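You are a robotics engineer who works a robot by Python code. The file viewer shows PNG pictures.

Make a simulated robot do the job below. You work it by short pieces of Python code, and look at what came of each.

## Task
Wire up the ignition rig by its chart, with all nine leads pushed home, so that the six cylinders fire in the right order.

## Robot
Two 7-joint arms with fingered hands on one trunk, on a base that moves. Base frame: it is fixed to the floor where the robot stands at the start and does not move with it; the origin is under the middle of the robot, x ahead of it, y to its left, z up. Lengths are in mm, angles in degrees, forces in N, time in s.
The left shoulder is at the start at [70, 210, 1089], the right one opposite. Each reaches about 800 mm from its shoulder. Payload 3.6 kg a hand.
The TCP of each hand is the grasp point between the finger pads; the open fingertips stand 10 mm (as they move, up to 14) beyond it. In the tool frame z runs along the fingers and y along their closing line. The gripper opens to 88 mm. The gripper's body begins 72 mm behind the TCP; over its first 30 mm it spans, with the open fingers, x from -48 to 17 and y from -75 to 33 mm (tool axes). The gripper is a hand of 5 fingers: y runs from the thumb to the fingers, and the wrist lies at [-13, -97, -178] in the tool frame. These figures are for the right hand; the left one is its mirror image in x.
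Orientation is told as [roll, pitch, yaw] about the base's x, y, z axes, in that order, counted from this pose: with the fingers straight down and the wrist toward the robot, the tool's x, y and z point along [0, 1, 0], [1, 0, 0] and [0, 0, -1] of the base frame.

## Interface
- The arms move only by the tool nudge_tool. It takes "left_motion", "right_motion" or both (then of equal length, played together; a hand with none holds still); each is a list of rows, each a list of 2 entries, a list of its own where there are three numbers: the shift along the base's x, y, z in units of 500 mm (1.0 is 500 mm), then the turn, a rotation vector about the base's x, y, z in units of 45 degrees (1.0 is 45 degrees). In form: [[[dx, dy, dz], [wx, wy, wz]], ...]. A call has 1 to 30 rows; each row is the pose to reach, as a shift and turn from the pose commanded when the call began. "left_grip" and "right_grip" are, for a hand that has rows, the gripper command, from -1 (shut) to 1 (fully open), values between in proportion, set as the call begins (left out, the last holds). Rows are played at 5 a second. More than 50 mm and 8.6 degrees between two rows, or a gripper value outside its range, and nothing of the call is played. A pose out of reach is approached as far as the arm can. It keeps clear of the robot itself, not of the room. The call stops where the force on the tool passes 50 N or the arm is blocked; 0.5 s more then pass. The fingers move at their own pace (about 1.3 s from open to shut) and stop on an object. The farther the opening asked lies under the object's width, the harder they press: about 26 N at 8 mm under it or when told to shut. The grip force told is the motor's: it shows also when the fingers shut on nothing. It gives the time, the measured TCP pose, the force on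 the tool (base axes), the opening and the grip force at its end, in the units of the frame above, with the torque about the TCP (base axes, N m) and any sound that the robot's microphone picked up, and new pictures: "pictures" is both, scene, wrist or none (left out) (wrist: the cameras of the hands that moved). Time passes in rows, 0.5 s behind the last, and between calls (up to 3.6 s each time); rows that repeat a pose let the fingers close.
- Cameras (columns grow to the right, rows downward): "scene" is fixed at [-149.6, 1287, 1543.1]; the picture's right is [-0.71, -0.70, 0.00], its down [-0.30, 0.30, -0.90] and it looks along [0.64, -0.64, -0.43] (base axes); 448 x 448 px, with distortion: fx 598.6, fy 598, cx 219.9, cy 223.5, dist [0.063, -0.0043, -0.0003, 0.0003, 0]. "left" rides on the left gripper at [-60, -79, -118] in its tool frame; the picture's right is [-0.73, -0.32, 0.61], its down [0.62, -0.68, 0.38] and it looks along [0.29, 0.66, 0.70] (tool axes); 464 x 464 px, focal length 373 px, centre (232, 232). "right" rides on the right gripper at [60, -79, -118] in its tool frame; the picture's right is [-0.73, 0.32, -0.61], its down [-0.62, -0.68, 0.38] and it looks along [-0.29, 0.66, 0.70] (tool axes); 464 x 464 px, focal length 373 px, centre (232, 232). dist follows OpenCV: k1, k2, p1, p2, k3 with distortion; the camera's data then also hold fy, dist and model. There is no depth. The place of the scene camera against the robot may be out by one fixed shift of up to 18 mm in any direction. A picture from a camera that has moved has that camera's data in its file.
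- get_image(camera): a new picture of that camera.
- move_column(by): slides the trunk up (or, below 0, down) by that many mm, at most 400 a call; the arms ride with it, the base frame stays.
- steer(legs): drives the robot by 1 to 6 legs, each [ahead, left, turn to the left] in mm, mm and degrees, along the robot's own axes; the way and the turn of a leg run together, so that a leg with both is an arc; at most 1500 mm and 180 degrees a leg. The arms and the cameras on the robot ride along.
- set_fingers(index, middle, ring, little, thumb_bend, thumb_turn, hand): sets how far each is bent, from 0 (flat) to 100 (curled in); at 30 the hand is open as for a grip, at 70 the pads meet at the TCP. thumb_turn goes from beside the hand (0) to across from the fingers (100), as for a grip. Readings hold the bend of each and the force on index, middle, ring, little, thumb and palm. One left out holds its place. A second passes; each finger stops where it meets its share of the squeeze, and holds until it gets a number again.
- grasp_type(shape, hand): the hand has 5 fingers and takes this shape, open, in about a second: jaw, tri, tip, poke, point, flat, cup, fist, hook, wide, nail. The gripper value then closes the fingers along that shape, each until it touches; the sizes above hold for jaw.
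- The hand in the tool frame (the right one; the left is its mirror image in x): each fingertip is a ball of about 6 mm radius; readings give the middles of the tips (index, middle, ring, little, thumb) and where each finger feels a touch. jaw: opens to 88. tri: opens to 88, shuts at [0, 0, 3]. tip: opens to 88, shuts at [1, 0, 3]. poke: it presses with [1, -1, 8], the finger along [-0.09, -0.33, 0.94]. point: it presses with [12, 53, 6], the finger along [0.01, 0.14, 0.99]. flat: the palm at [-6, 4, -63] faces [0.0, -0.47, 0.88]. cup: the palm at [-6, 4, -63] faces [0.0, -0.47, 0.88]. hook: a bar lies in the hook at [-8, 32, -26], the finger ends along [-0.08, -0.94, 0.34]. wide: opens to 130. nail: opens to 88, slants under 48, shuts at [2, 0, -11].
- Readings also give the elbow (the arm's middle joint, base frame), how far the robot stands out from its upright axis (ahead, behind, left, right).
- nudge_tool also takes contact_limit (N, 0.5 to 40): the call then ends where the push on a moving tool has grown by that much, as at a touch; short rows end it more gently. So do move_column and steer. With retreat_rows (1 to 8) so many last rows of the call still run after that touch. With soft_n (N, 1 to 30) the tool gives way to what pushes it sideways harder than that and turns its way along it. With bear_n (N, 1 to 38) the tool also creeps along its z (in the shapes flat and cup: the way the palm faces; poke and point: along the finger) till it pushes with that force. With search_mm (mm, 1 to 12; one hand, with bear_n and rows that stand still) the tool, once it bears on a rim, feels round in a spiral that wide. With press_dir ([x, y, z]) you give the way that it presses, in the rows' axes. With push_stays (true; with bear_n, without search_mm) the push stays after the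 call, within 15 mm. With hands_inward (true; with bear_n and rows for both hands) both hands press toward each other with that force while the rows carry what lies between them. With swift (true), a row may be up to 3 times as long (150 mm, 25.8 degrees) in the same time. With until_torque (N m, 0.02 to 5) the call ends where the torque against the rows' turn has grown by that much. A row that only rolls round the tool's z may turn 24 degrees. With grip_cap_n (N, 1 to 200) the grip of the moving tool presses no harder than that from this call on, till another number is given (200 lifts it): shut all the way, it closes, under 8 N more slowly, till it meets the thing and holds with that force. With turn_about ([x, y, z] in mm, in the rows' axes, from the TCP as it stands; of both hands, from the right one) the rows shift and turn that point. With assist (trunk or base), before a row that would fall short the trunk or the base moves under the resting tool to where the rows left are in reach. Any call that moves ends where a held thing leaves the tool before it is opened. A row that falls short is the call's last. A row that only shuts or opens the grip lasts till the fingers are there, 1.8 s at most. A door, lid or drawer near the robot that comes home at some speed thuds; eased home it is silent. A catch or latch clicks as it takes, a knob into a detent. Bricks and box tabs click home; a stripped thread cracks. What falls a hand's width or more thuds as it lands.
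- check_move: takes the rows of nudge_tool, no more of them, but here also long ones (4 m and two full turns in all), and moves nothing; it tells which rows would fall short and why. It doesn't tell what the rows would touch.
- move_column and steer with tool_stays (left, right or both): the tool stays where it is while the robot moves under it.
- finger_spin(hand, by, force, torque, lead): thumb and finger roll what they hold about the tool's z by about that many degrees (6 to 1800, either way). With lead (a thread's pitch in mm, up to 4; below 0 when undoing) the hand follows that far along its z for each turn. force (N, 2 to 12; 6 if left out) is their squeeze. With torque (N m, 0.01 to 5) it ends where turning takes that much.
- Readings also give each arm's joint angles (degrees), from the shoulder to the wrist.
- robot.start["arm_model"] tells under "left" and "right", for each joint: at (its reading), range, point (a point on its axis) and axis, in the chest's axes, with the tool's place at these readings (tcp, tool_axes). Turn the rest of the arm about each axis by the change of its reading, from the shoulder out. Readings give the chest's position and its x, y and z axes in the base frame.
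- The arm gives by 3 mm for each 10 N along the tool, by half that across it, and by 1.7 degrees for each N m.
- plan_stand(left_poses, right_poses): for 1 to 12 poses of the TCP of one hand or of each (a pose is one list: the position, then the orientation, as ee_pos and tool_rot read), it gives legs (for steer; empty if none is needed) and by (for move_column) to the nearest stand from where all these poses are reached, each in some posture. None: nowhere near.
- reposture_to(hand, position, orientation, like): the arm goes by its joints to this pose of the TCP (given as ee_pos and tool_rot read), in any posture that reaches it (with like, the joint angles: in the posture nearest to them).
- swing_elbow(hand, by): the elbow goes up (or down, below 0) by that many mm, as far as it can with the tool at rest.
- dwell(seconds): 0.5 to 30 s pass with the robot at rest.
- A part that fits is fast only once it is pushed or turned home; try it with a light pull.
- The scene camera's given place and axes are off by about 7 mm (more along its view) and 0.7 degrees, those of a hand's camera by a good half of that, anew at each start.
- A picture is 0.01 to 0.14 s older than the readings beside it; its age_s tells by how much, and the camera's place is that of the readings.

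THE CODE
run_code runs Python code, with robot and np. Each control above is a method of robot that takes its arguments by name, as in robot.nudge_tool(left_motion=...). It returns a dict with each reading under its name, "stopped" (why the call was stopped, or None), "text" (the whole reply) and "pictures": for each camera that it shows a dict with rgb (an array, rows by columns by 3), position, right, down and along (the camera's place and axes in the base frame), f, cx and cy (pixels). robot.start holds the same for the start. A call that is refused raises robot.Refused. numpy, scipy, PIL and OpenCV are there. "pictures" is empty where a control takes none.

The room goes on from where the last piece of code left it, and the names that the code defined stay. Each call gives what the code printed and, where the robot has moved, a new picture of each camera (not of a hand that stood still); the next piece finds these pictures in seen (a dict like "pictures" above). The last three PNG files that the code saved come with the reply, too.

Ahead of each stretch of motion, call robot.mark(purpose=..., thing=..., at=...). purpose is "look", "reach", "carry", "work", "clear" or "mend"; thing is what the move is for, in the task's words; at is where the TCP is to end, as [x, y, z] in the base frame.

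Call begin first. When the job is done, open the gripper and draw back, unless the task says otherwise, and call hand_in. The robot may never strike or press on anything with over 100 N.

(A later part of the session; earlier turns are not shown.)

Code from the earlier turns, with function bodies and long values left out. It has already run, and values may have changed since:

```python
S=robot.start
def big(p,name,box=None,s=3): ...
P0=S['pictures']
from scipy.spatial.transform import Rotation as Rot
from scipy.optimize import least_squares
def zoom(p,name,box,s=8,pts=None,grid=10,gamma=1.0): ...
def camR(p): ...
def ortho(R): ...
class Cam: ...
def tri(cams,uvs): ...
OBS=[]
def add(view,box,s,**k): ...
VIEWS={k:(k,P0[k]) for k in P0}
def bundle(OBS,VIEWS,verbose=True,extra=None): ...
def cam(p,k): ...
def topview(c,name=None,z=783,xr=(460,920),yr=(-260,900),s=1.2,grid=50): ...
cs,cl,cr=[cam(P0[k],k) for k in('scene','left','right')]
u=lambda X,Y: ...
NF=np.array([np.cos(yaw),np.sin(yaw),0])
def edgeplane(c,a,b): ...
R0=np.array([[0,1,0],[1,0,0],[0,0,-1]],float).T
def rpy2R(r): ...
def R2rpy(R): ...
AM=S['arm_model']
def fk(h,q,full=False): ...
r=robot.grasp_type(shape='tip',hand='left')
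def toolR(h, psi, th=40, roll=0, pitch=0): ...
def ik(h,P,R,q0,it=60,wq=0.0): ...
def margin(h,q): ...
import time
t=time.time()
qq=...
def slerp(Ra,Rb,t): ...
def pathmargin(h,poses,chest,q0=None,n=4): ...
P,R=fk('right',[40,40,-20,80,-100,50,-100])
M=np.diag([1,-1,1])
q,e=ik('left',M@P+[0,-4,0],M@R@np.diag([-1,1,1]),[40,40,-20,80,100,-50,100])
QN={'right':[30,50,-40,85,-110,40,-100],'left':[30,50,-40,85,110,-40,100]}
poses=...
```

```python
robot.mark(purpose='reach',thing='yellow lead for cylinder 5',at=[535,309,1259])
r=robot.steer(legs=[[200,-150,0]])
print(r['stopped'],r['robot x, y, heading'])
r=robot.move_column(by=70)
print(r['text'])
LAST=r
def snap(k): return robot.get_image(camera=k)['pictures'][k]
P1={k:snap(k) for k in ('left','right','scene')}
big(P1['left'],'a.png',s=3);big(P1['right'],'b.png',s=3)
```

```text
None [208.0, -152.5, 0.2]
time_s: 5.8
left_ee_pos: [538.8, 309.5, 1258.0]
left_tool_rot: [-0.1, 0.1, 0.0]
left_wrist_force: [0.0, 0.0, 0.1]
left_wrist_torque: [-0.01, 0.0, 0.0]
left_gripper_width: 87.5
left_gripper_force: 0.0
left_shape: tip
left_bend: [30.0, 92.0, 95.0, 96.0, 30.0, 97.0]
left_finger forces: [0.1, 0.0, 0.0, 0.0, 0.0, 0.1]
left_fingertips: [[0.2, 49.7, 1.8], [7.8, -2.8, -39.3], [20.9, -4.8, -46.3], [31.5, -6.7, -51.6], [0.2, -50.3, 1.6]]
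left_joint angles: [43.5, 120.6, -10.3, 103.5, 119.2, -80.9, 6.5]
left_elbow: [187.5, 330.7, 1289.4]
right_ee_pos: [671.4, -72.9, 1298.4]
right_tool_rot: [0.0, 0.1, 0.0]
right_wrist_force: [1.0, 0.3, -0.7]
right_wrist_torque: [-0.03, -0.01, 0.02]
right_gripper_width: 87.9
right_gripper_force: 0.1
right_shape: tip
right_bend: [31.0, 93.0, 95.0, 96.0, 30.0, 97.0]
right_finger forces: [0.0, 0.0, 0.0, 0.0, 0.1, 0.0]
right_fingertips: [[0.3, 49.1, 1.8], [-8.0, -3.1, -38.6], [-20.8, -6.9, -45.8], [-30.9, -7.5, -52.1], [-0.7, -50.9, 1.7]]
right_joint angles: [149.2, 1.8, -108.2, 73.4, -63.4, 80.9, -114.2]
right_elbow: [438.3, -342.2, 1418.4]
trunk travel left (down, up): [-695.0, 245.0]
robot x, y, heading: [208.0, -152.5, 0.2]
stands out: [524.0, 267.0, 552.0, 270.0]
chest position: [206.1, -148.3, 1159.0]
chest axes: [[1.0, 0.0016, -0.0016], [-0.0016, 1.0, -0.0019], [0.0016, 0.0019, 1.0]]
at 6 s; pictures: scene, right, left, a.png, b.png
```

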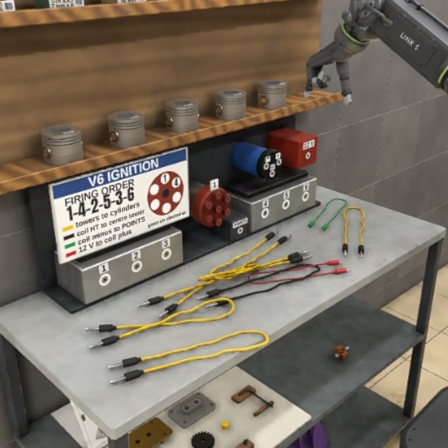

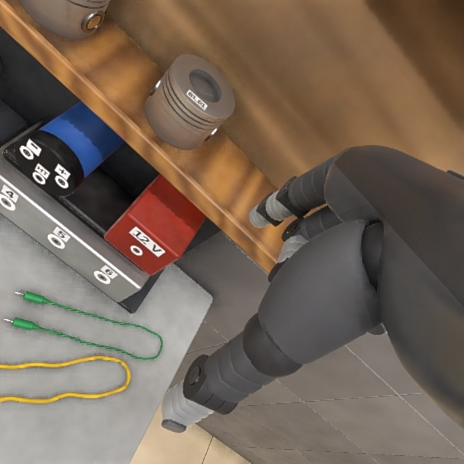

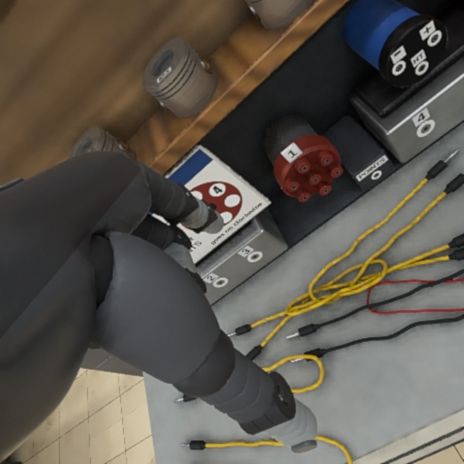

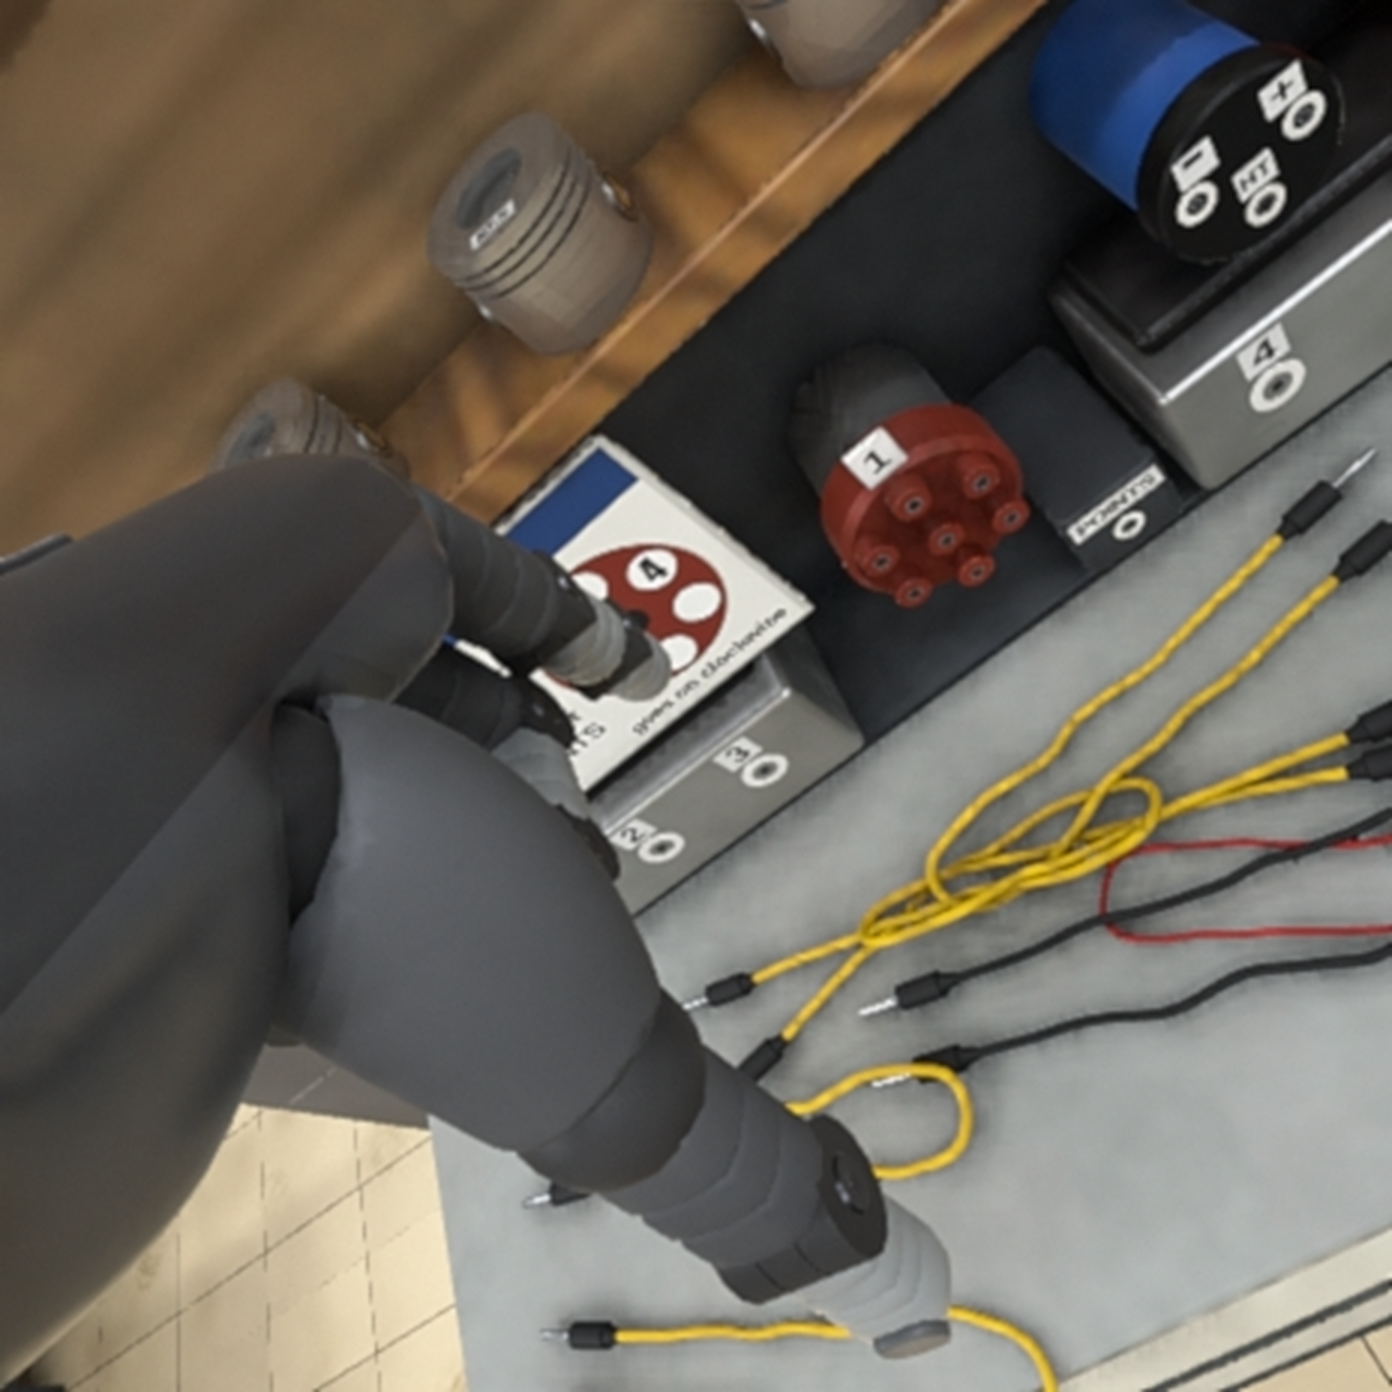

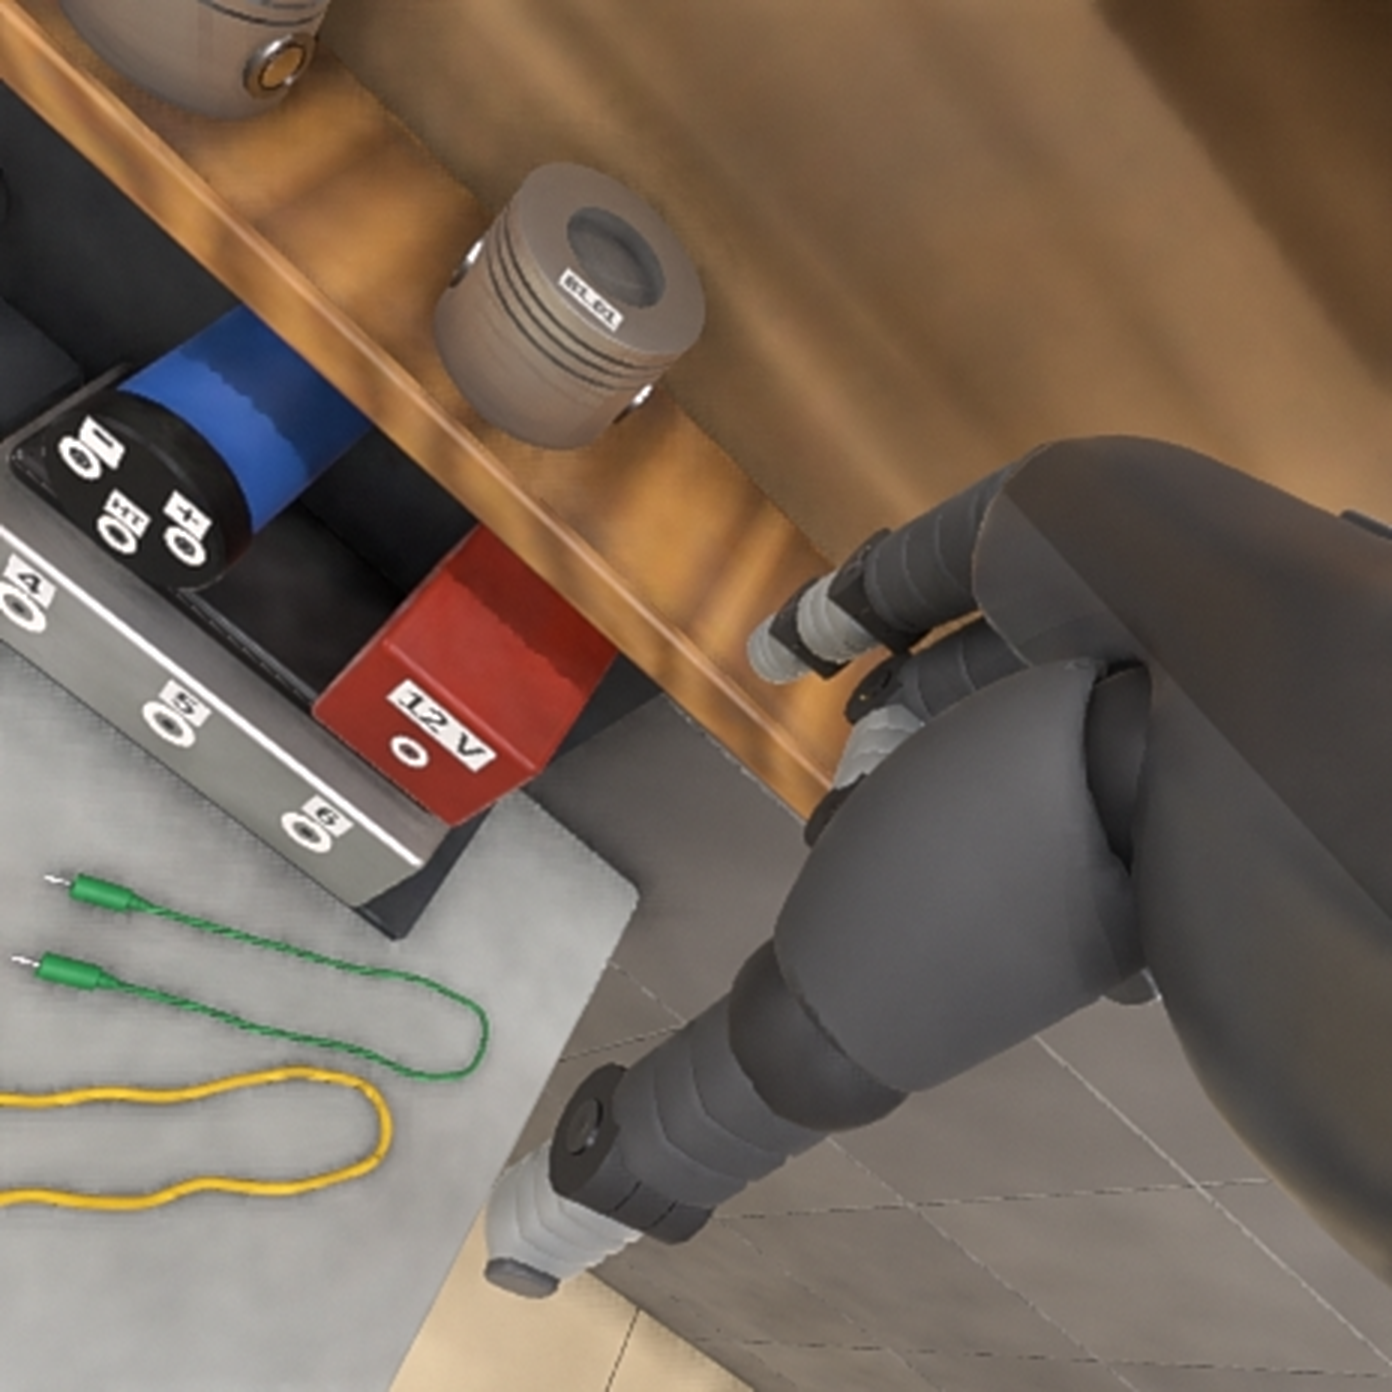

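```python
VIEWS['l1']=('left',P1['left']);VIEWS['r1']=('right',P1['right'])
add('l1',(0,0),3,T1=(912,504),T4=(981,482),T2=(1012,519),T5=(977,571),T3=(913,594),T6=(880,560),TC=(947,540),PT=(1128,525),S4=(1277,384),S3=(765,770),S2=(661,847),MI=(1196,205),PL=(1304,114),HT=(1265,204))
add('r1',(0,0),3,S4=(20,606),S5=(169,724),S6=(307,832),V12=(409,751),MI=(81,459),PL=(185,545),HT=(119,537),G1t=(45,878),G1f=(72,886),G2t=(12,959),G2f=(38,966))
CAL,X=bundle(OBS,VIEWS,verbose=False);print(CAL)
for n in X:
    if n[-1] not in 'tfr' or n[0] in 'GD': print(n,X[n].round(1),[(v,(cam(VIEWS[v][1],VIEWS[v][0]).proj(X[n])-uu).round(1).tolist()) for v,m,uu in OBS if m==n and v in('l1','r1')])
zoom(P1['left'],'a.png',(270,235,410,335),s=10,gamma=1.3)
```

```text
{'scene': (array([-24.84536199,  10.56196917,  -0.27618867]), array([0.00771137, 0.00202392, 0.0124542 ])), 'left': (array([-0.89424189, -1.01125749,  1.67623712]), array([ 0.00317023, -0.00789143,  0.00090441])), 'right': (array([ 0.28987293,  2.36224576, -2.57918428]), array([-0.00250834, -0.00794505, -0.00448261]))}
T1 [879.7 278.2 941.9] [('l1', [0.2, 0.0])]
T4 [877.4 245.1 923.3] [('l1', [0.0, -0.0])]
T2 [877.1 245.6 885.3] [('l1', [-0.4, -0.1])]
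T5 [879.1 278.2 866.3] [('l1', [-0.1, 0.3])]
T3 [880.7 311.5 885.3] [('l1', [0.2, -0.4])]
T6 [881.2 311.1 923.1] [('l1', [0.2, 0.3])]
TC [878.8 278.2 904.4] [('l1', [-0.2, -0.1])]
PT [876.2 198.4 814.7] [('l1', [0.2, 0.1])]
S4 [870.8  98.6 837.6] [('l1', [-0.2, 0.4]), ('r1', [0.0, 0.3])]
S5 [866.8   9.  837. ] [('r1', [0.0, 0.1])]
S6 [862.9 -80.7 837. ] [('r1', [0.0, 0.2])]
MI [870.9  98.9 978. ] [('l1', [0.1, -0.2]), ('r1', [0.0, -0.3])]
PL [867.7  46.8 979.2] [('l1', [-0.1, 0.1]), ('r1', [0.1, 0.3])]
HT [870.2  72.6 949.9] [('l1', [0.0, 0.0]), ('r1', [0.1, -0.7])]
V12 [862.3 -81.  967.1] [('r1', [-0.0, 0.0])]
S3 [887.8 458.7 836.9] [('l1', [-0.2, 0.0])]
S2 [892.  549.  837.3] [('l1', [-0.0, 0.2])]
D1r [826.3 144.5 787.2] []
D1t [837.2  78.8 783.9] []
D2r [785.6 140.9 787. ] []
D2t [793.   75.6 785.4] []
G1f [790.3  -7.1 783.6] [('r1', [0.0, -0.2])]
G2f [750.2 -20.  783.3] [('r1', [0.1, -0.3])]
D1f [827.2 109.4 791.1] []
D2f [785.  106.1 791.3] []
G1t [786.7   5.6 782.8] [('r1', [-0.1, -0.4])]
G2t [745.5  -8.9 786.1] [('r1', [0.0, 0.1])]
at 6 s; pictures: a.png
```

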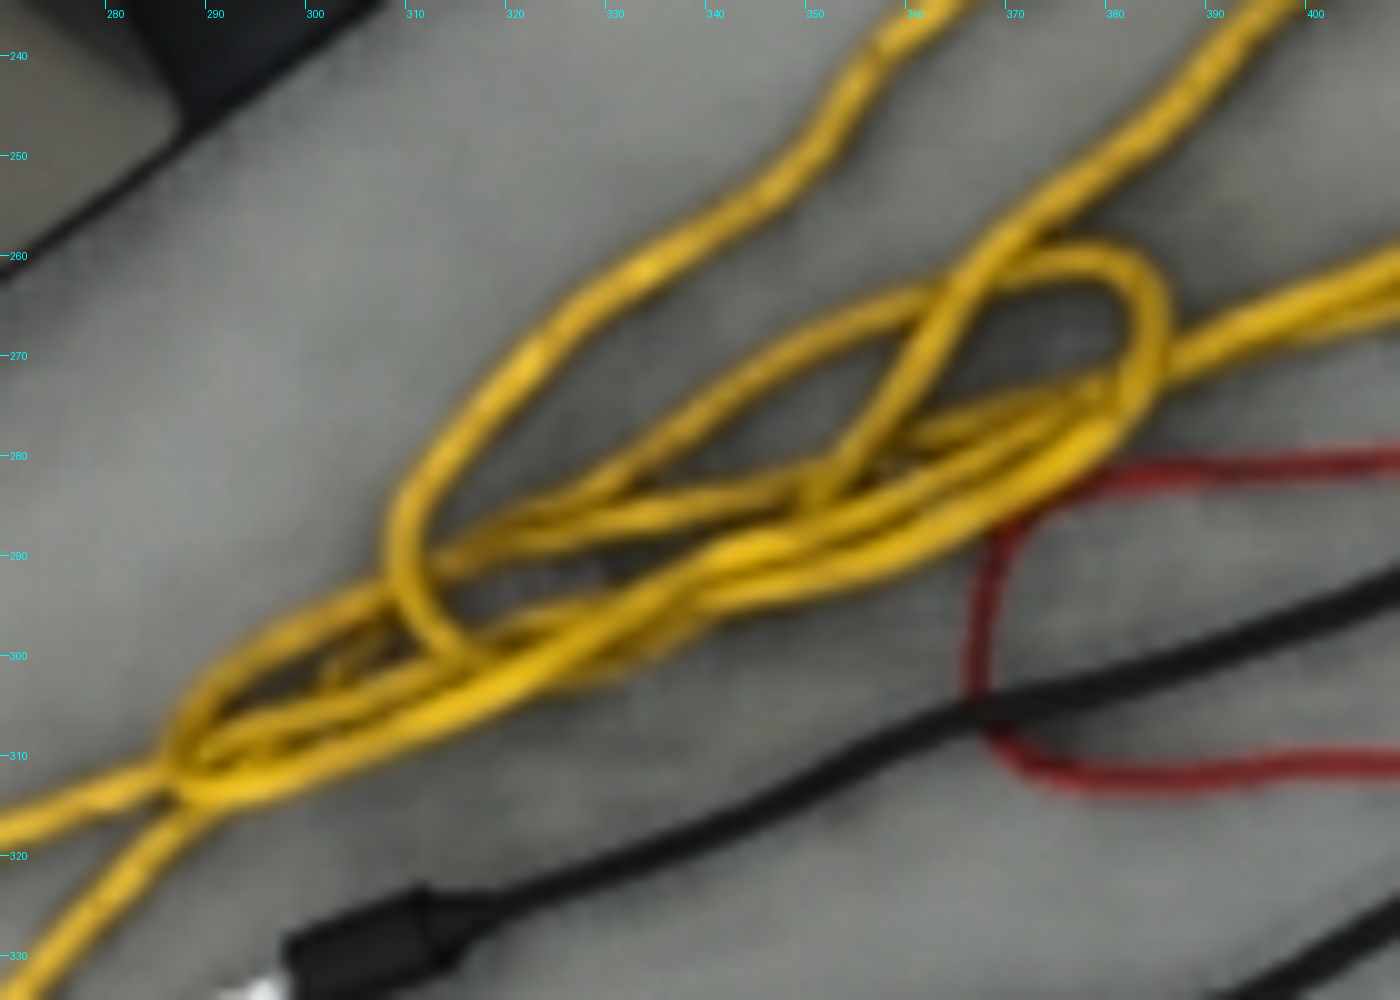

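```python
from scipy.interpolate import PchipInterpolator
def pose(h,r=None):
    r=r or LAST; return np.array(r[h+'_ee_pos'],float),rpy2R(r[h+'_tool_rot'])
def mkrows(h,way,step=40,astep=7.5,n=None,ease=True):
    P0_,R0_=pose(h); Ps=[P0_]+[np.array(w[0],float) for w in way]; Rs=[R0_]
    for w in way: Rs.append(w[1] if w[1] is not None else Rs[-1])
    V=np.array([Rot.from_matrix(R@R0_.T).as_rotvec() for R in Rs])
    d=[max(np.linalg.norm(Ps[i+1]-Ps[i])/step,np.degrees(Rot.from_matrix(Rs[i+1]@Rs[i].T).magnitude())/astep,1e-3) for i in range(len(way))]
    s=np.concatenate([[0],np.cumsum(d)]);f=PchipInterpolator(s,np.hstack([np.array(Ps)-P0_,V]))
    ss=np.linspace(0,s[-1],400);Y=f(ss)
    c=np.maximum(np.linalg.norm(np.diff(Y[:,:3],axis=0),axis=1)/step,np.degrees(np.linalg.norm(np.diff(Y[:,3:],axis=0),axis=1))/astep)+1e-9
    c=np.concatenate([[0],np.cumsum(c)]);L=c[-1]
    N=n or max(1,int(np.ceil(L+(1 if ease and L>1.5 else 0))))
    w=np.ones(N)
    if ease and N>=3: w[0]=w[-1]=0.5
    t=np.cumsum(w)/w.sum()*L
    Y=f(np.interp(t,c,ss))
    return [[(y[:3]/500).tolist(),(np.degrees(y[3:])/45).tolist()] for y in Y]
def brief(r,h):
    print('stop:',r['stopped'],'| t',r['time_s'],'pos',r[h+'_ee_pos'],'rot',r[h+'_tool_rot'],'F',r[h+'_wrist_force'],'T',r[h+'_wrist_torque'],'w',r[h+'_gripper_width'],'gf',r[h+'_gripper_force'])
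    print('  J',r[h+'_joint angles'],'tips',r[h+'_fingertips'][0],r[h+'_fingertips'][4],'ff',r[h+'_finger forces'])
    std=('time_s','left_','right_','trunk travel','robot x','stands out','chest ')
    for l in r['text'].split('\n'):
        if not l.startswith(std) or 'touch' in l or 'sound' in l: print('  >',l)
def nudge(h,rows,w=None,quiet=False,**k):
    global LAST
    a={h+'_motion':rows}
    if w is not None: a[h+'_grip']=float(np.clip(w/44-1,-1,1))
    LAST=robot.nudge_tool(**a,**k)
    if not quiet: brief(LAST,h)
    return LAST
def go(h,way,w=None,step=40,astep=7.5,n=None,hold=0,ease=True,**k):
    rows=mkrows(h,way,step,astep,n,ease);rows+=[rows[-1]]*hold
    return nudge(h,rows,w,**k)
def chk(h,way,**k):
    r=robot.check_move(**{h+'_motion':mkrows(h,way,**k)});print(r['text'])
Rg=toolR('left',-83.5);Pg=np.array([787,119,789.])
pre=Pg-Rg[:,2]*45+[0,0,20]
way=[([700,200,980],slerp(pose('left')[1],Rg,0.9)),(pre,Rg)]
chk('left',way)
chk('left',way+[(Pg,Rg),([800,277,865],toolR('left',-2,40,35)),([865,277,865],None)],step=80,astep=15)
```

```text
every row is in reach
left fingertips at the last pose, as now bent (base frame): [[832.0, 151.0, 843.0], [776.0, 177.0, 870.0], [772.0, 191.0, 867.0], [769.0, 202.0, 865.0], [733.0, 140.0, 844.0]]
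every row is in reach
left fingertips at the last pose, as now bent (base frame): [[867.0, 315.0, 837.0], [833.0, 288.0, 889.0], [819.0, 285.0, 888.0], [807.0, 283.0, 887.0], [863.0, 234.0, 895.0]]
at 6 s; pictures: scene
```

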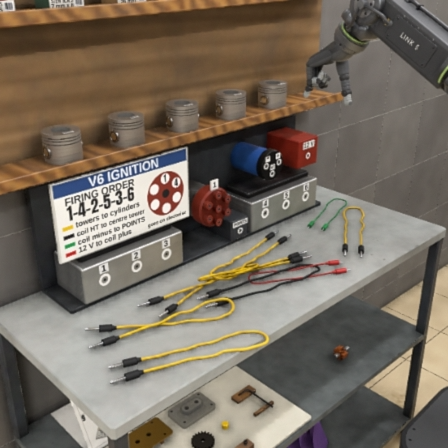

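```python
robot.mark(purpose='reach',thing='yellow lead for cylinder 5, first plug',at=Pg.tolist())
r=go('left',way,w=32,step=45)
P2=snap('left');c=cam(P2,'left')
zoom(P2,'a.png',(0,0,464,464),s=3,grid=20,pts=c.proj([X[n] for n in ('D1t','D1r','D2t','D2r','S4','S5','PT')]))
```

```text
stop: None | t 9.8 pos [783.6, 145.2, 844.5] rot [-40.0, 0.1, 6.5] F [0.2, -0.3, -0.3] T [-0.02, 0.0, 0.03] w 30.0 gf 0.0
  J [33.0, 58.7, -42.6, 85.3, 89.1, -34.7, 22.6] tips [0.4, 22.1, 3.8] [0.7, -22.3, 2.3] ff [0.0, 0.0, 0.1, 0.1, 0.1, 0.1]
  > left joints allow a turn about the tool's z of: [70.0, -120.0]
at 10 s; pictures: scene, left, a.png
```

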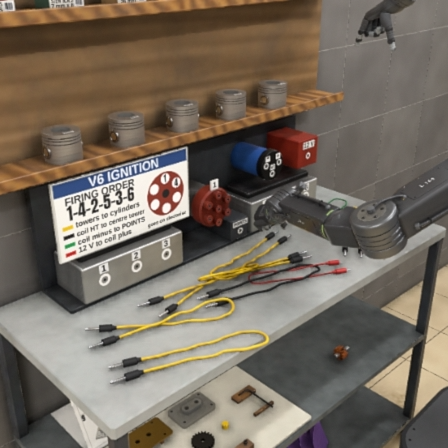

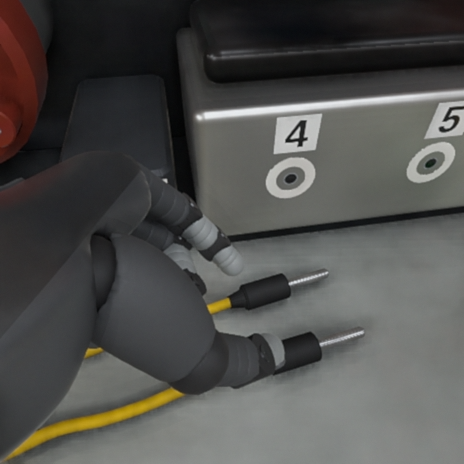

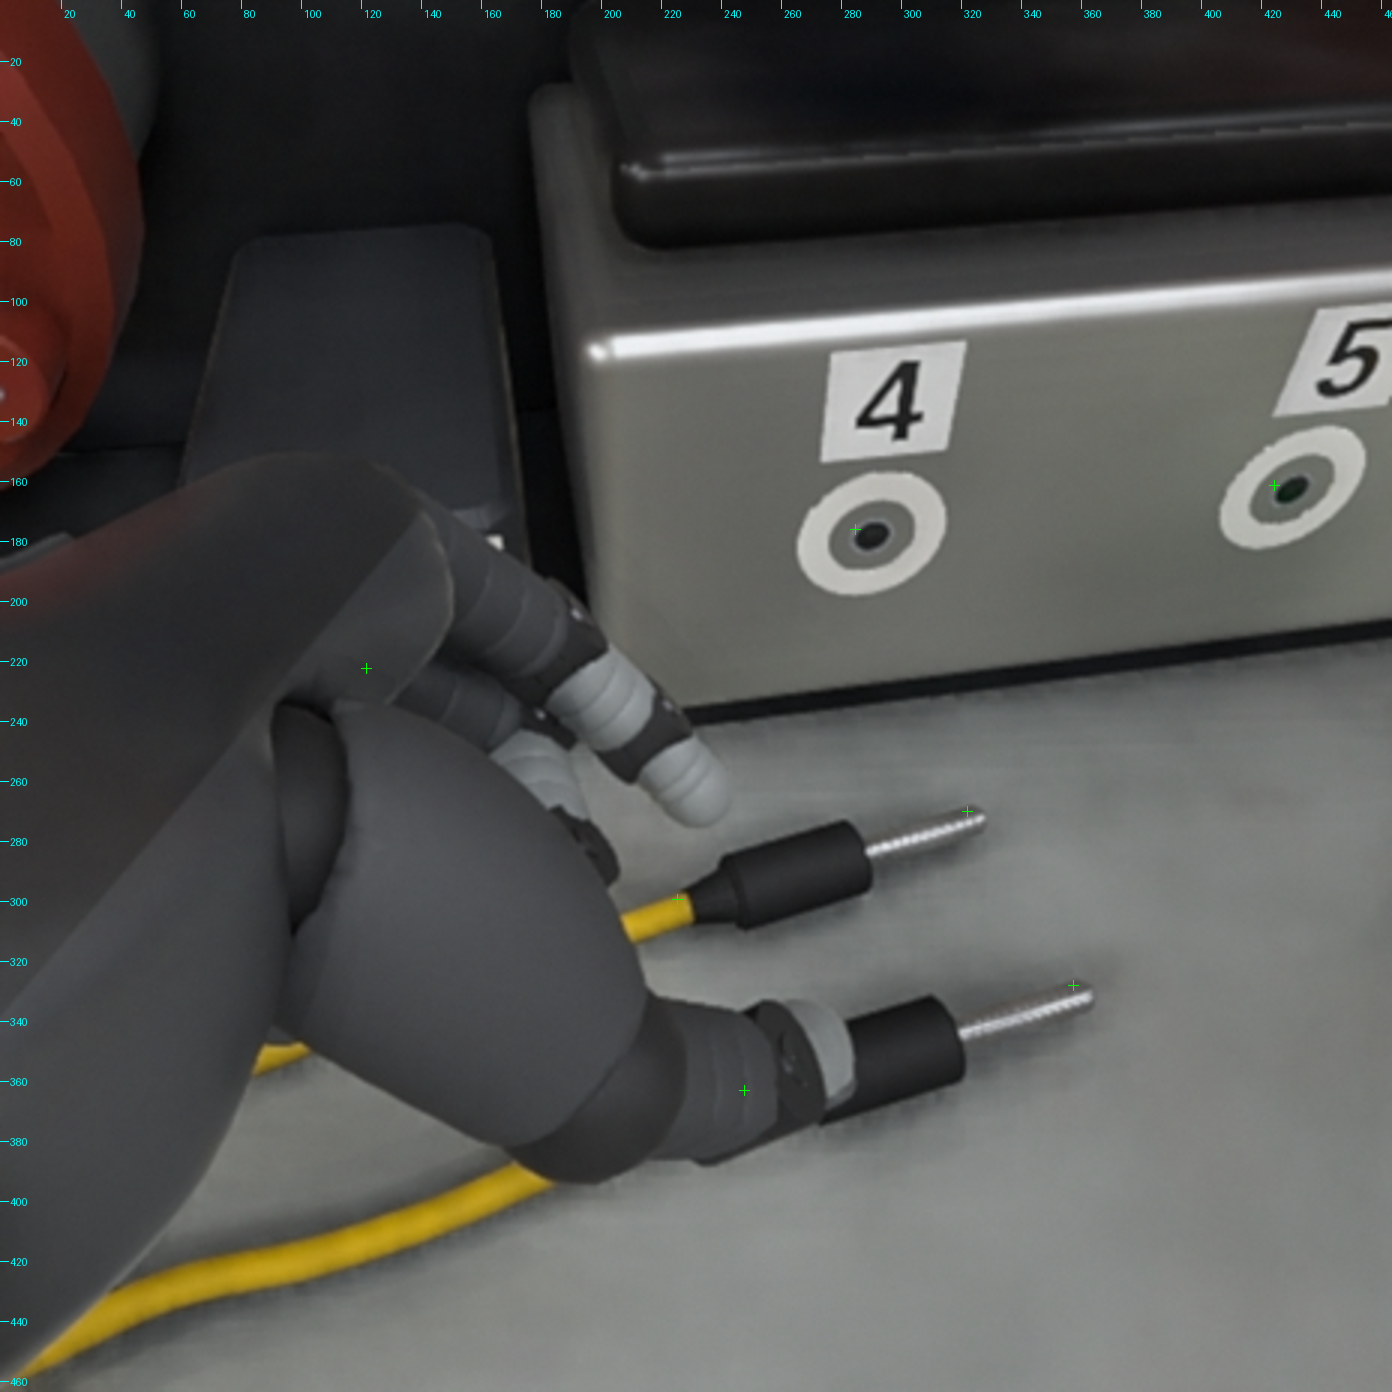

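```python
STAND={'scene':None,'left':0,'right':0,'l1':1,'r1':1}
TOOLOBS=[]  # (camera, picture, point in tool frame, tool pose, pixel)
SOCK=['T1','T2','T3','T4','T5','T6','TC','PT','S1','S2','S3','S4','S5','S6','MI','PL','HT','V12']
def bundle2(verbose=True):
    from collections import Counter
    cnt=Counter(n for v,n,u in OBS); names=[n for n in cnt if cnt[n]>=2 or n in SOCK]
    ob=[o for o in OBS if o[1] in names]
    X0=[]
    for m in names:
        if m in X: X0.append(X[m])
        elif cnt[m]>=2: X0.append(tri([cam(VIEWS[v][1],VIEWS[v][0]) for v,n,u in ob if n==m],[u for v,n,u in ob if n==m]))
        else: X0.append(np.array([895,639,837.]))
    ks=['scene','left','right']; idx={n:i for i,n in enumerate(names)}
    vs=[v for v in VIEWS if v!='scene'];ns=max(s for s in STAND.values() if s is not None)
    sig=np.concatenate([[11,11,13,.01,.01,.01]+[2.5,2.5,3.5,.005,.005,.005]*2+[.4,.4,.4,.001,.001,.001]*len(vs)+[2,2,.002]*ns]);n0=len(sig)
    byv={v:([idx[n] for w,n,u in ob if w==v],np.array([u for w,n,u in ob if w==v]),np.array([0.3 if n in SOCK else 0.8 for w,n,u in ob if w==v])) for v in VIEWS}
    def cams(x):
        cs={}
        for v,(k,p) in VIEWS.items():
            i=6*ks.index(k);dp,dr=x[i:i+3],x[i+3:i+6]
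            if v!='scene': j=18+6*vs.index(v);dp=dp+x[j:j+3];dr=dr+x[j+3:j+6]
            c=Cam(p,dp,dr);s=STAND[v]
            if s:
                o=x[18+6*len(vs)+3*(s-1):][:3];Rz=Rot.from_rotvec([0,0,o[2]]).as_matrix();c0=np.array([200,c.pos[1]*0+100,0])
                c.pos=Rz@(c.pos-c0)+c0+[o[0],o[1],0];c.R=Rz@c.R
            cs[v]=c
        return cs
    def f(x):
        cs=cams(x);XX=x[n0+2:].reshape(-1,3);yw,d=x[n0:n0+2];nn=np.array([np.cos(yw),np.sin(yw),0])
        r=[((cs[v].proj(XX[i])-u)/s[:,None]).ravel() for v,(i,u,s) in byv.items() if len(i)]
        e=[(XX[idx[n]]@nn-d)/(0.2 if n[0]=='S' else 1.0) for n in SOCK]
        e+=[(XX[idx[n]]-XX[idx['TC']])@nn/0.2 for n in SOCK[:6]]
        e+=[(XX[idx['S%d'%i]][2]-XX[idx['S4']][2])/0.3 for i in (1,2,3,5,6)]
        for k,p,pt,(P,R),u in TOOLOBS:
            i=6*ks.index(k);e+=list((Cam(p,x[i:i+3],x[i+3:i+6]).proj(P+R@pt)-u)/1.2)
        return np.concatenate(r+[x[:n0]/sig,np.array(e)])
    r=least_squares(f,np.concatenate([np.zeros(n0),[-0.035,870],np.ravel(X0)]),loss='soft_l1',x_scale='jac',max_nfev=40)
    x=r.x;C={k:(x[6*i:6*i+3],x[6*i+3:6*i+6]) for i,k in enumerate(ks)}
    XX={n:x[n0+2:].reshape(-1,3)[idx[n]] for n in names}
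    global YAW,NF
    YAW=np.degrees(x[n0]);NF=np.array([np.cos(x[n0]),np.sin(x[n0]),0])
    if verbose:
        print({k:(v[0].round(1).tolist(),np.degrees(v[1]).round(2).tolist()) for k,v in C.items()}, 'rms',np.sqrt(np.mean(r.fun**2)),'yaw',YAW)
        print('stands',x[18+6*len(vs):n0].round(4))
        print({n:XX[n].round(1).tolist() for n in SOCK})
    return C,XX
VIEWS['l2']=('left',P2);STAND['l2']=1
add('l2',(0,0),3,S4=(871,535),S5=(1291,489),D1t=(985,818),D1f=(862,854),D1r=(690,908),D2t=(1093,996),D2f=(953,1036))
TOOLOBS.append(('left',P2,np.array(r['left_fingertips'][0]),pose('left'),u(700,797)))
CAL,X=bundle2()
for n in ('D1t','D1f','D1r','D2t','D2f','D2r'): print(n,X[n].round(1))
c=cam(P2,'left');P_,R_=pose('left')
zoom(P2,'a.png',(200,220,380,400),s=7,pts=c.proj([X[n] for n in ('D1t','D1f','D1r','D2t','D2f','D2r')]+[P_+R_@np.array(r['left_fingertips'][i]) for i in (0,4)]),gamma=0.7)
```

```text
{'scene': ([-20.6, 4.1, -2.3], [0.21, 0.14, 0.46]), 'left': ([-3.0, 0.1, -2.0], [0.03, -0.15, 0.05]), 'right': ([-1.5, 2.3, -9.2], [-0.44, -0.29, -0.35])} rms 0.42709795000023026 yaw -2.541791182315344
stands [-0.2045 -0.2004  0.0005]
{'T1': [872.9, 278.1, 944.3], 'T2': [871.3, 245.3, 887.1], 'T3': [874.3, 311.1, 887.5], 'T4': [871.3, 245.0, 925.3], 'T5': [872.8, 277.9, 868.3], 'T6': [874.3, 310.8, 925.5], 'TC': [872.8, 278.0, 906.2], 'PT': [869.5, 198.1, 817.1], 'S1': [888.9, 637.8, 839.0], 'S2': [884.9, 547.8, 839.1], 'S3': [880.9, 457.8, 839.0], 'S4': [865.0, 98.1, 839.1], 'S5': [861.0, 8.4, 839.1], 'S6': [857.0, -81.4, 839.1], 'MI': [865.3, 99.1, 980.2], 'PL': [862.4, 47.0, 981.2], 'HT': [864.5, 72.7, 952.0], 'V12': [857.0, -81.1, 969.0]}
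D1t [830.1  78.4 787. ]
D1f [822.6 108.7 792.8]
D1r [819.3 144.5 790.2]
D2t [785.9  75.5 788.4]
D2f [782.8 104.5 790.6]
D2r [778.9 140.6 790. ]
at 10 s; pictures: a.png
```

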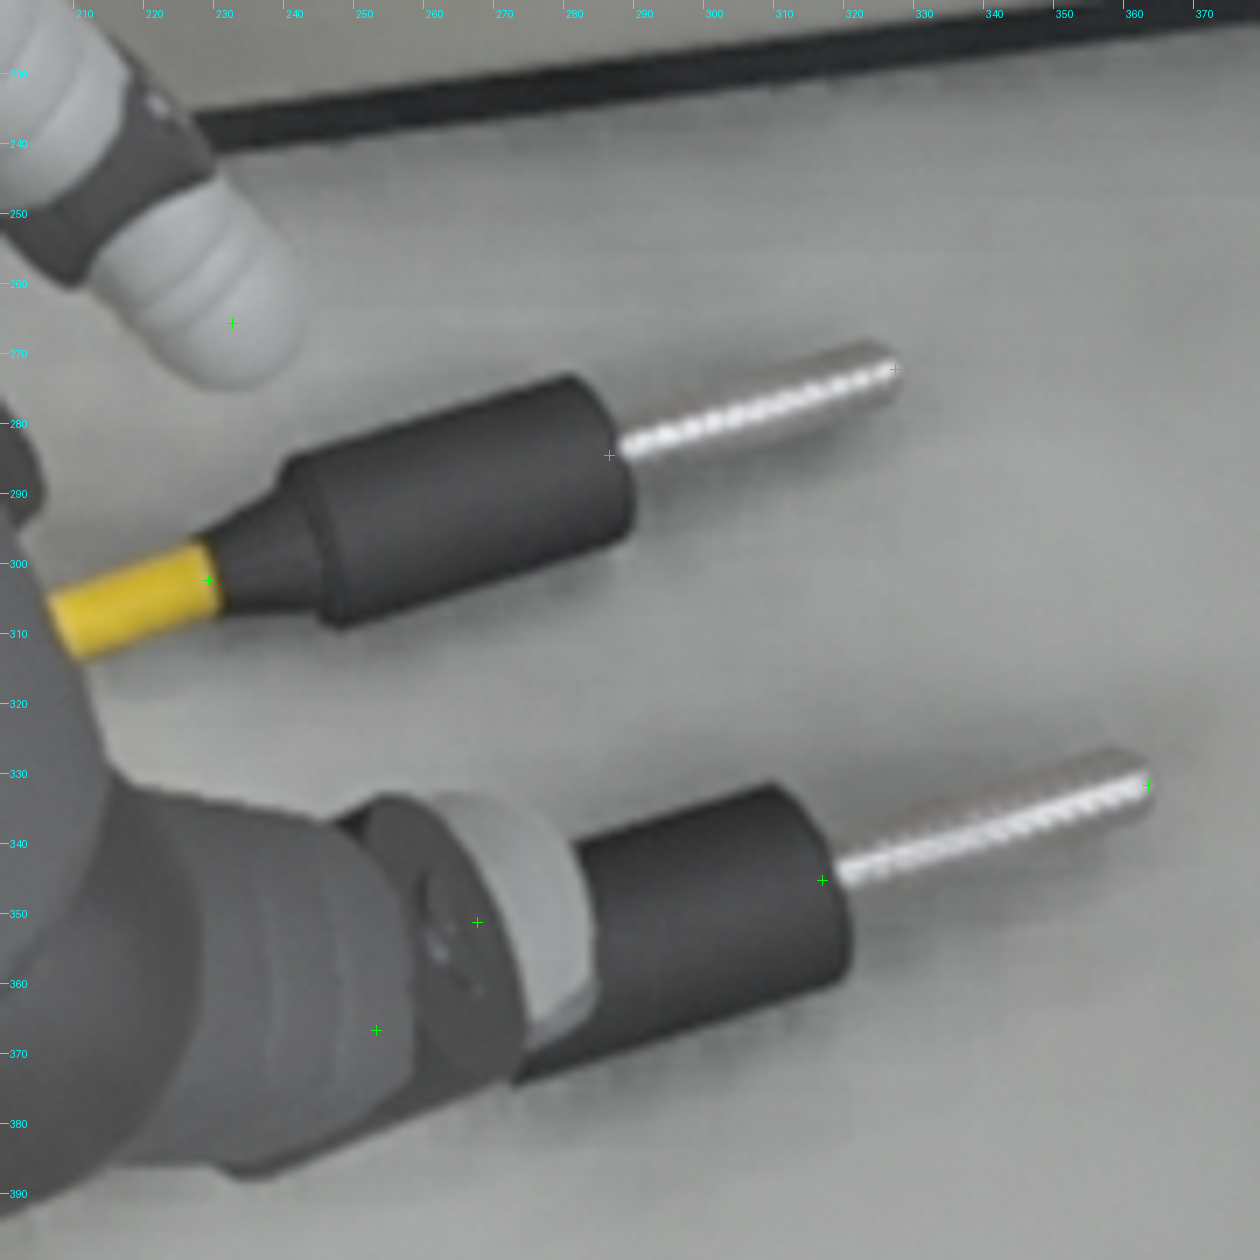

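```python
Rg=toolR('left',-84);B=np.array([781.2,119.3,790.]);Pg=B-Rg@[0,0,3]
r=go('left',[(Pg+[-0.5,5,25],Rg),(Pg+[0,0,8],Rg)],step=20,quiet=True)
r=go('left',[(Pg+[0,0,-7],Rg)],n=6,ease=False,contact_limit=2.5)
P3=snap('left');c=cam(P3,'left');P_,R_=pose('left')
print('tips',[(P_+R_@np.array(t)).round(1) for t in r['left_fingertips']])
zoom(P3,'a.png',(180,180,420,400),s=5,pts=c.proj([X[n] for n in ('D1t','D1f','D1r','D2t','D2f','D2r')]+[P_+R_@np.array(r['left_fingertips'][i]) for i in (0,4)]),gamma=0.7)
```

```text
stop: stopped in row 6 (left hand): the force on the tool changed by as much as was asked; the commanded pose now lies on the row's line, as far along as the tool got | t 13.1 pos [782.0, 121.8, 790.9] rot [-40.2, 0.0, 6.0] F [-0.6, -0.7, -0.1] T [0.01, 0.06, 0.01] w 33.8 gf 0.1
  J [30.2, 52.4, -44.1, 80.3, 87.5, -30.4, 18.4] tips [0.1, 22.0, 3.8] [-0.8, -23.0, 1.8] ff [0.0, 0.0, 0.1, 0.0, 1.2, 0.0]
  > left_touch: [-, -, -, -, [3.4, -25.9, 9.5]]
  > left joints allow a turn about the tool's z of: [0.0, 0.0]
  > stopped in row 6 (left hand): the force on the tool changed by as much as was asked; the commanded pose now lies on the row's line, as far along as the tool got
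tips [array([804.1, 121.7, 787.9]), array([774.7, 151.9, 815.2]), array([772.4, 166.9, 812.8]), array([769.3, 178.2, 810. ]), array([759.3, 117.6, 790. ])]
at 13 s; pictures: scene, left, a.png
```

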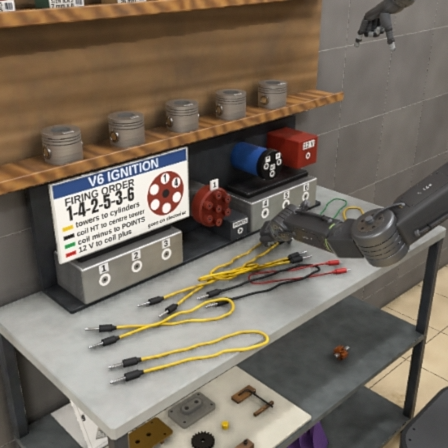

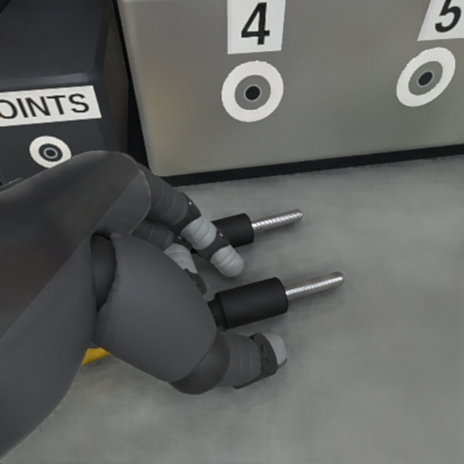

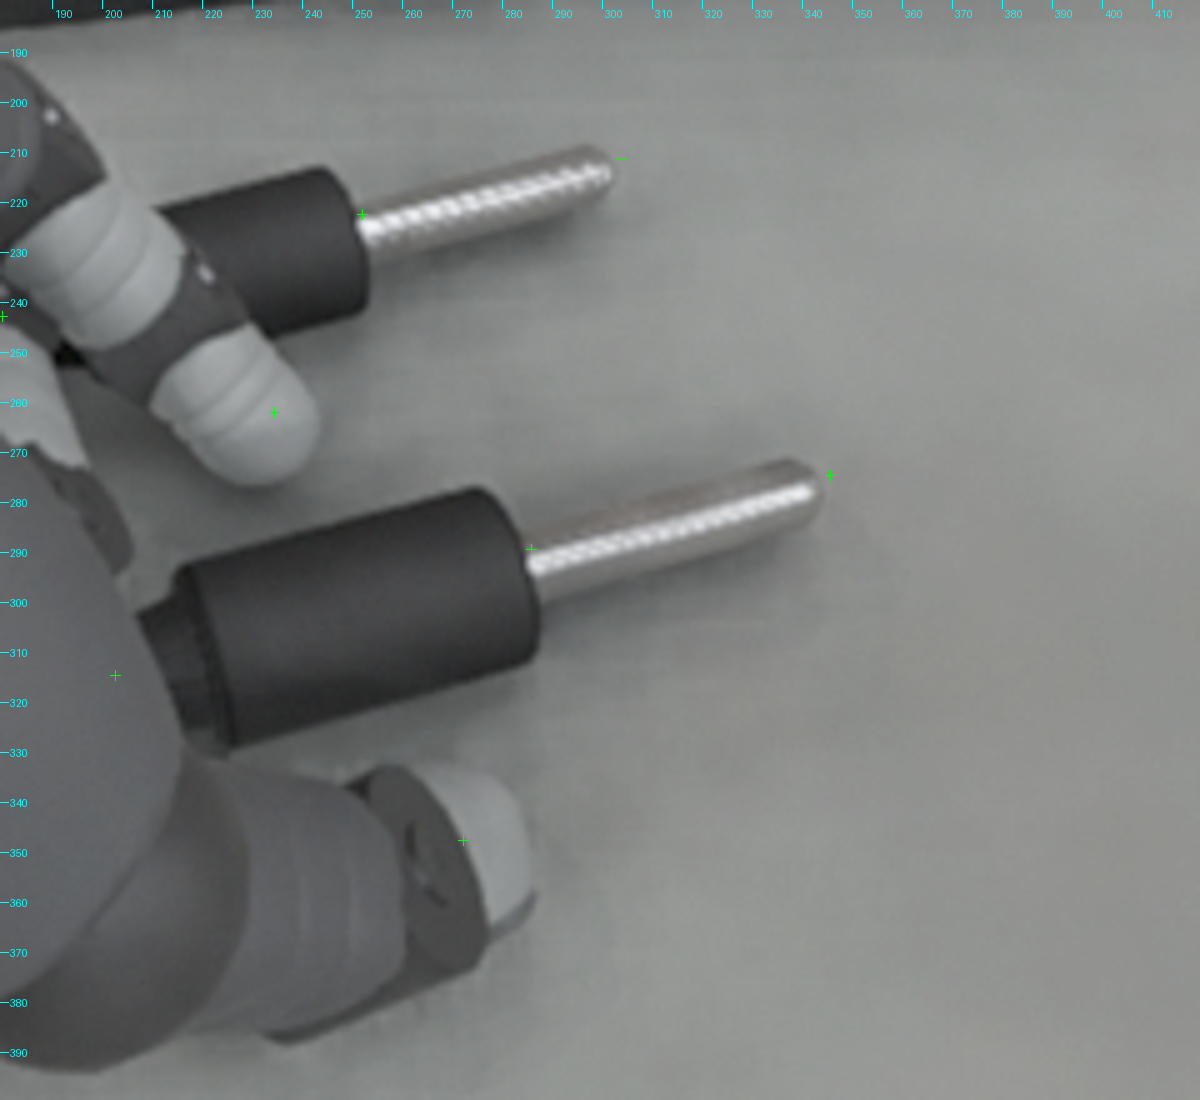

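```python
def rel(p,PR):
    P,R=PR;return R.T@(p['position']-P),R.T@ortho(camR(p))
for p,PR in [(P0['left'],pose('left',S)),(P2,TOOLOBS[0][3]),(P3,pose('left')),(seen['left'],pose('left'))]:
    a,b=rel(p,PR);print(a.round(2),b.T.round(4).tolist(),p['position'])
print(robot.get_image(camera='left').keys())
print(rel(P0['right'],pose('right',S)))
```

```text
[ -58.04  -78.4  -117.66] [[-0.7269, -0.3204, 0.6074], [0.6216, -0.683, 0.3836], [0.2919, 0.6564, 0.6957]] [ 256.9  401.2 1306.8]
[ -60.88  -79.85 -119.09] [[-0.7255, -0.324, 0.6072], [0.6241, -0.6815, 0.3821], [0.29, 0.6562, 0.6967]] [701.1 165.9 975. ]
[ -59.51  -79.75 -117.68] [[-0.7249, -0.3228, 0.6085], [0.6236, -0.6829, 0.3806], [0.2927, 0.6554, 0.6963]] [699.5 143.8 919.2]
[ -59.51  -79.75 -117.68] [[-0.7249, -0.3228, 0.6085], [0.6236, -0.6829, 0.3806], [0.2927, 0.6554, 0.6963]] [699.5 143.8 919.2]
dict_keys(['stopped', 'text', 'taken', 'pictures'])
(array([  60.56886691,  -78.41095398, -117.55779284]), array([[-0.72424065, -0.62543671, -0.2903522 ],
       [ 0.32377757, -0.68022085,  0.65762275],
       [-0.60880503,  0.3822676 ,  0.69514597]]))
at 13 s; pictures: none, as the robot has not moved
```

```python
VIEWS['l3']=('left',P3);STAND['l3']=1
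def rel_move(h,d,n=1,hold=0,rv=(0,0,0),**k):
    rows=[[(np.array(d,float)*(i+1)/n/500).tolist(),(np.array(rv,float)*(i+1)/n/45).tolist()] for i in range(n)]
    return nudge(h,rows+[rows[-1]]*hold,**k)
zoom(P3,'b.png',(20,50,464,180),s=3,gamma=0.9)
r=rel_move('left',[-0.5,0,1.2],n=1,hold=4,w=0)
robot.mark(purpose='carry',thing='yellow lead, plug for tower 5',at=[825,280,868])
r=rel_move('left',[0,8,35],n=4)
P4=snap('left');c=cam(P4,'left');P_,R_=pose('left')
zoom(P4,'a.png',(180,180,420,400),s=5,gamma=0.7)
```

```text
stop: None | t 14.7 pos [781.3, 121.9, 791.4] rot [-40.2, -0.1, 6.0] F [-0.1, -0.1, 0.5] T [-0.01, 0.01, -0.01] w 9.0 gf 25.9
  J [30.2, 52.5, -44.1, 80.4, 87.4, -30.4, 18.6] tips [-1.2, 9.0, 2.5] [0.7, -10.9, 2.4] ff [25.0, 0.1, 0.1, 0.0, 25.0, 0.0]
  > left_touch: [[-1.5, 6.9, 3.0], -, -, -, [0.0, -8.0, 1.9]]
  > left joints allow a turn about the tool's z of: [0.0, 0.0]
stop: None | t 16.1 pos [781.8, 129.9, 826.9] rot [-40.0, 0.0, 6.0] F [0.5, -0.3, -0.2] T [0.0, 0.0, -0.01] w 7.7 gf 26.6
  J [31.7, 56.1, -42.9, 84.7, 86.7, -33.2, 22.9] tips [-1.2, 9.0, 2.5] [0.7, -10.9, 2.4] ff [25.3, 0.0, 0.0, 0.0, 25.4, 0.0]
  > left_touch: [[-0.8, 6.8, 2.8], -, -, -, [-0.6, -7.9, 2.1]]
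  > left joints allow a turn about the tool's z of: [0.0, -120.0]
at 16 s; pictures: scene, left, b.png, a.png
```

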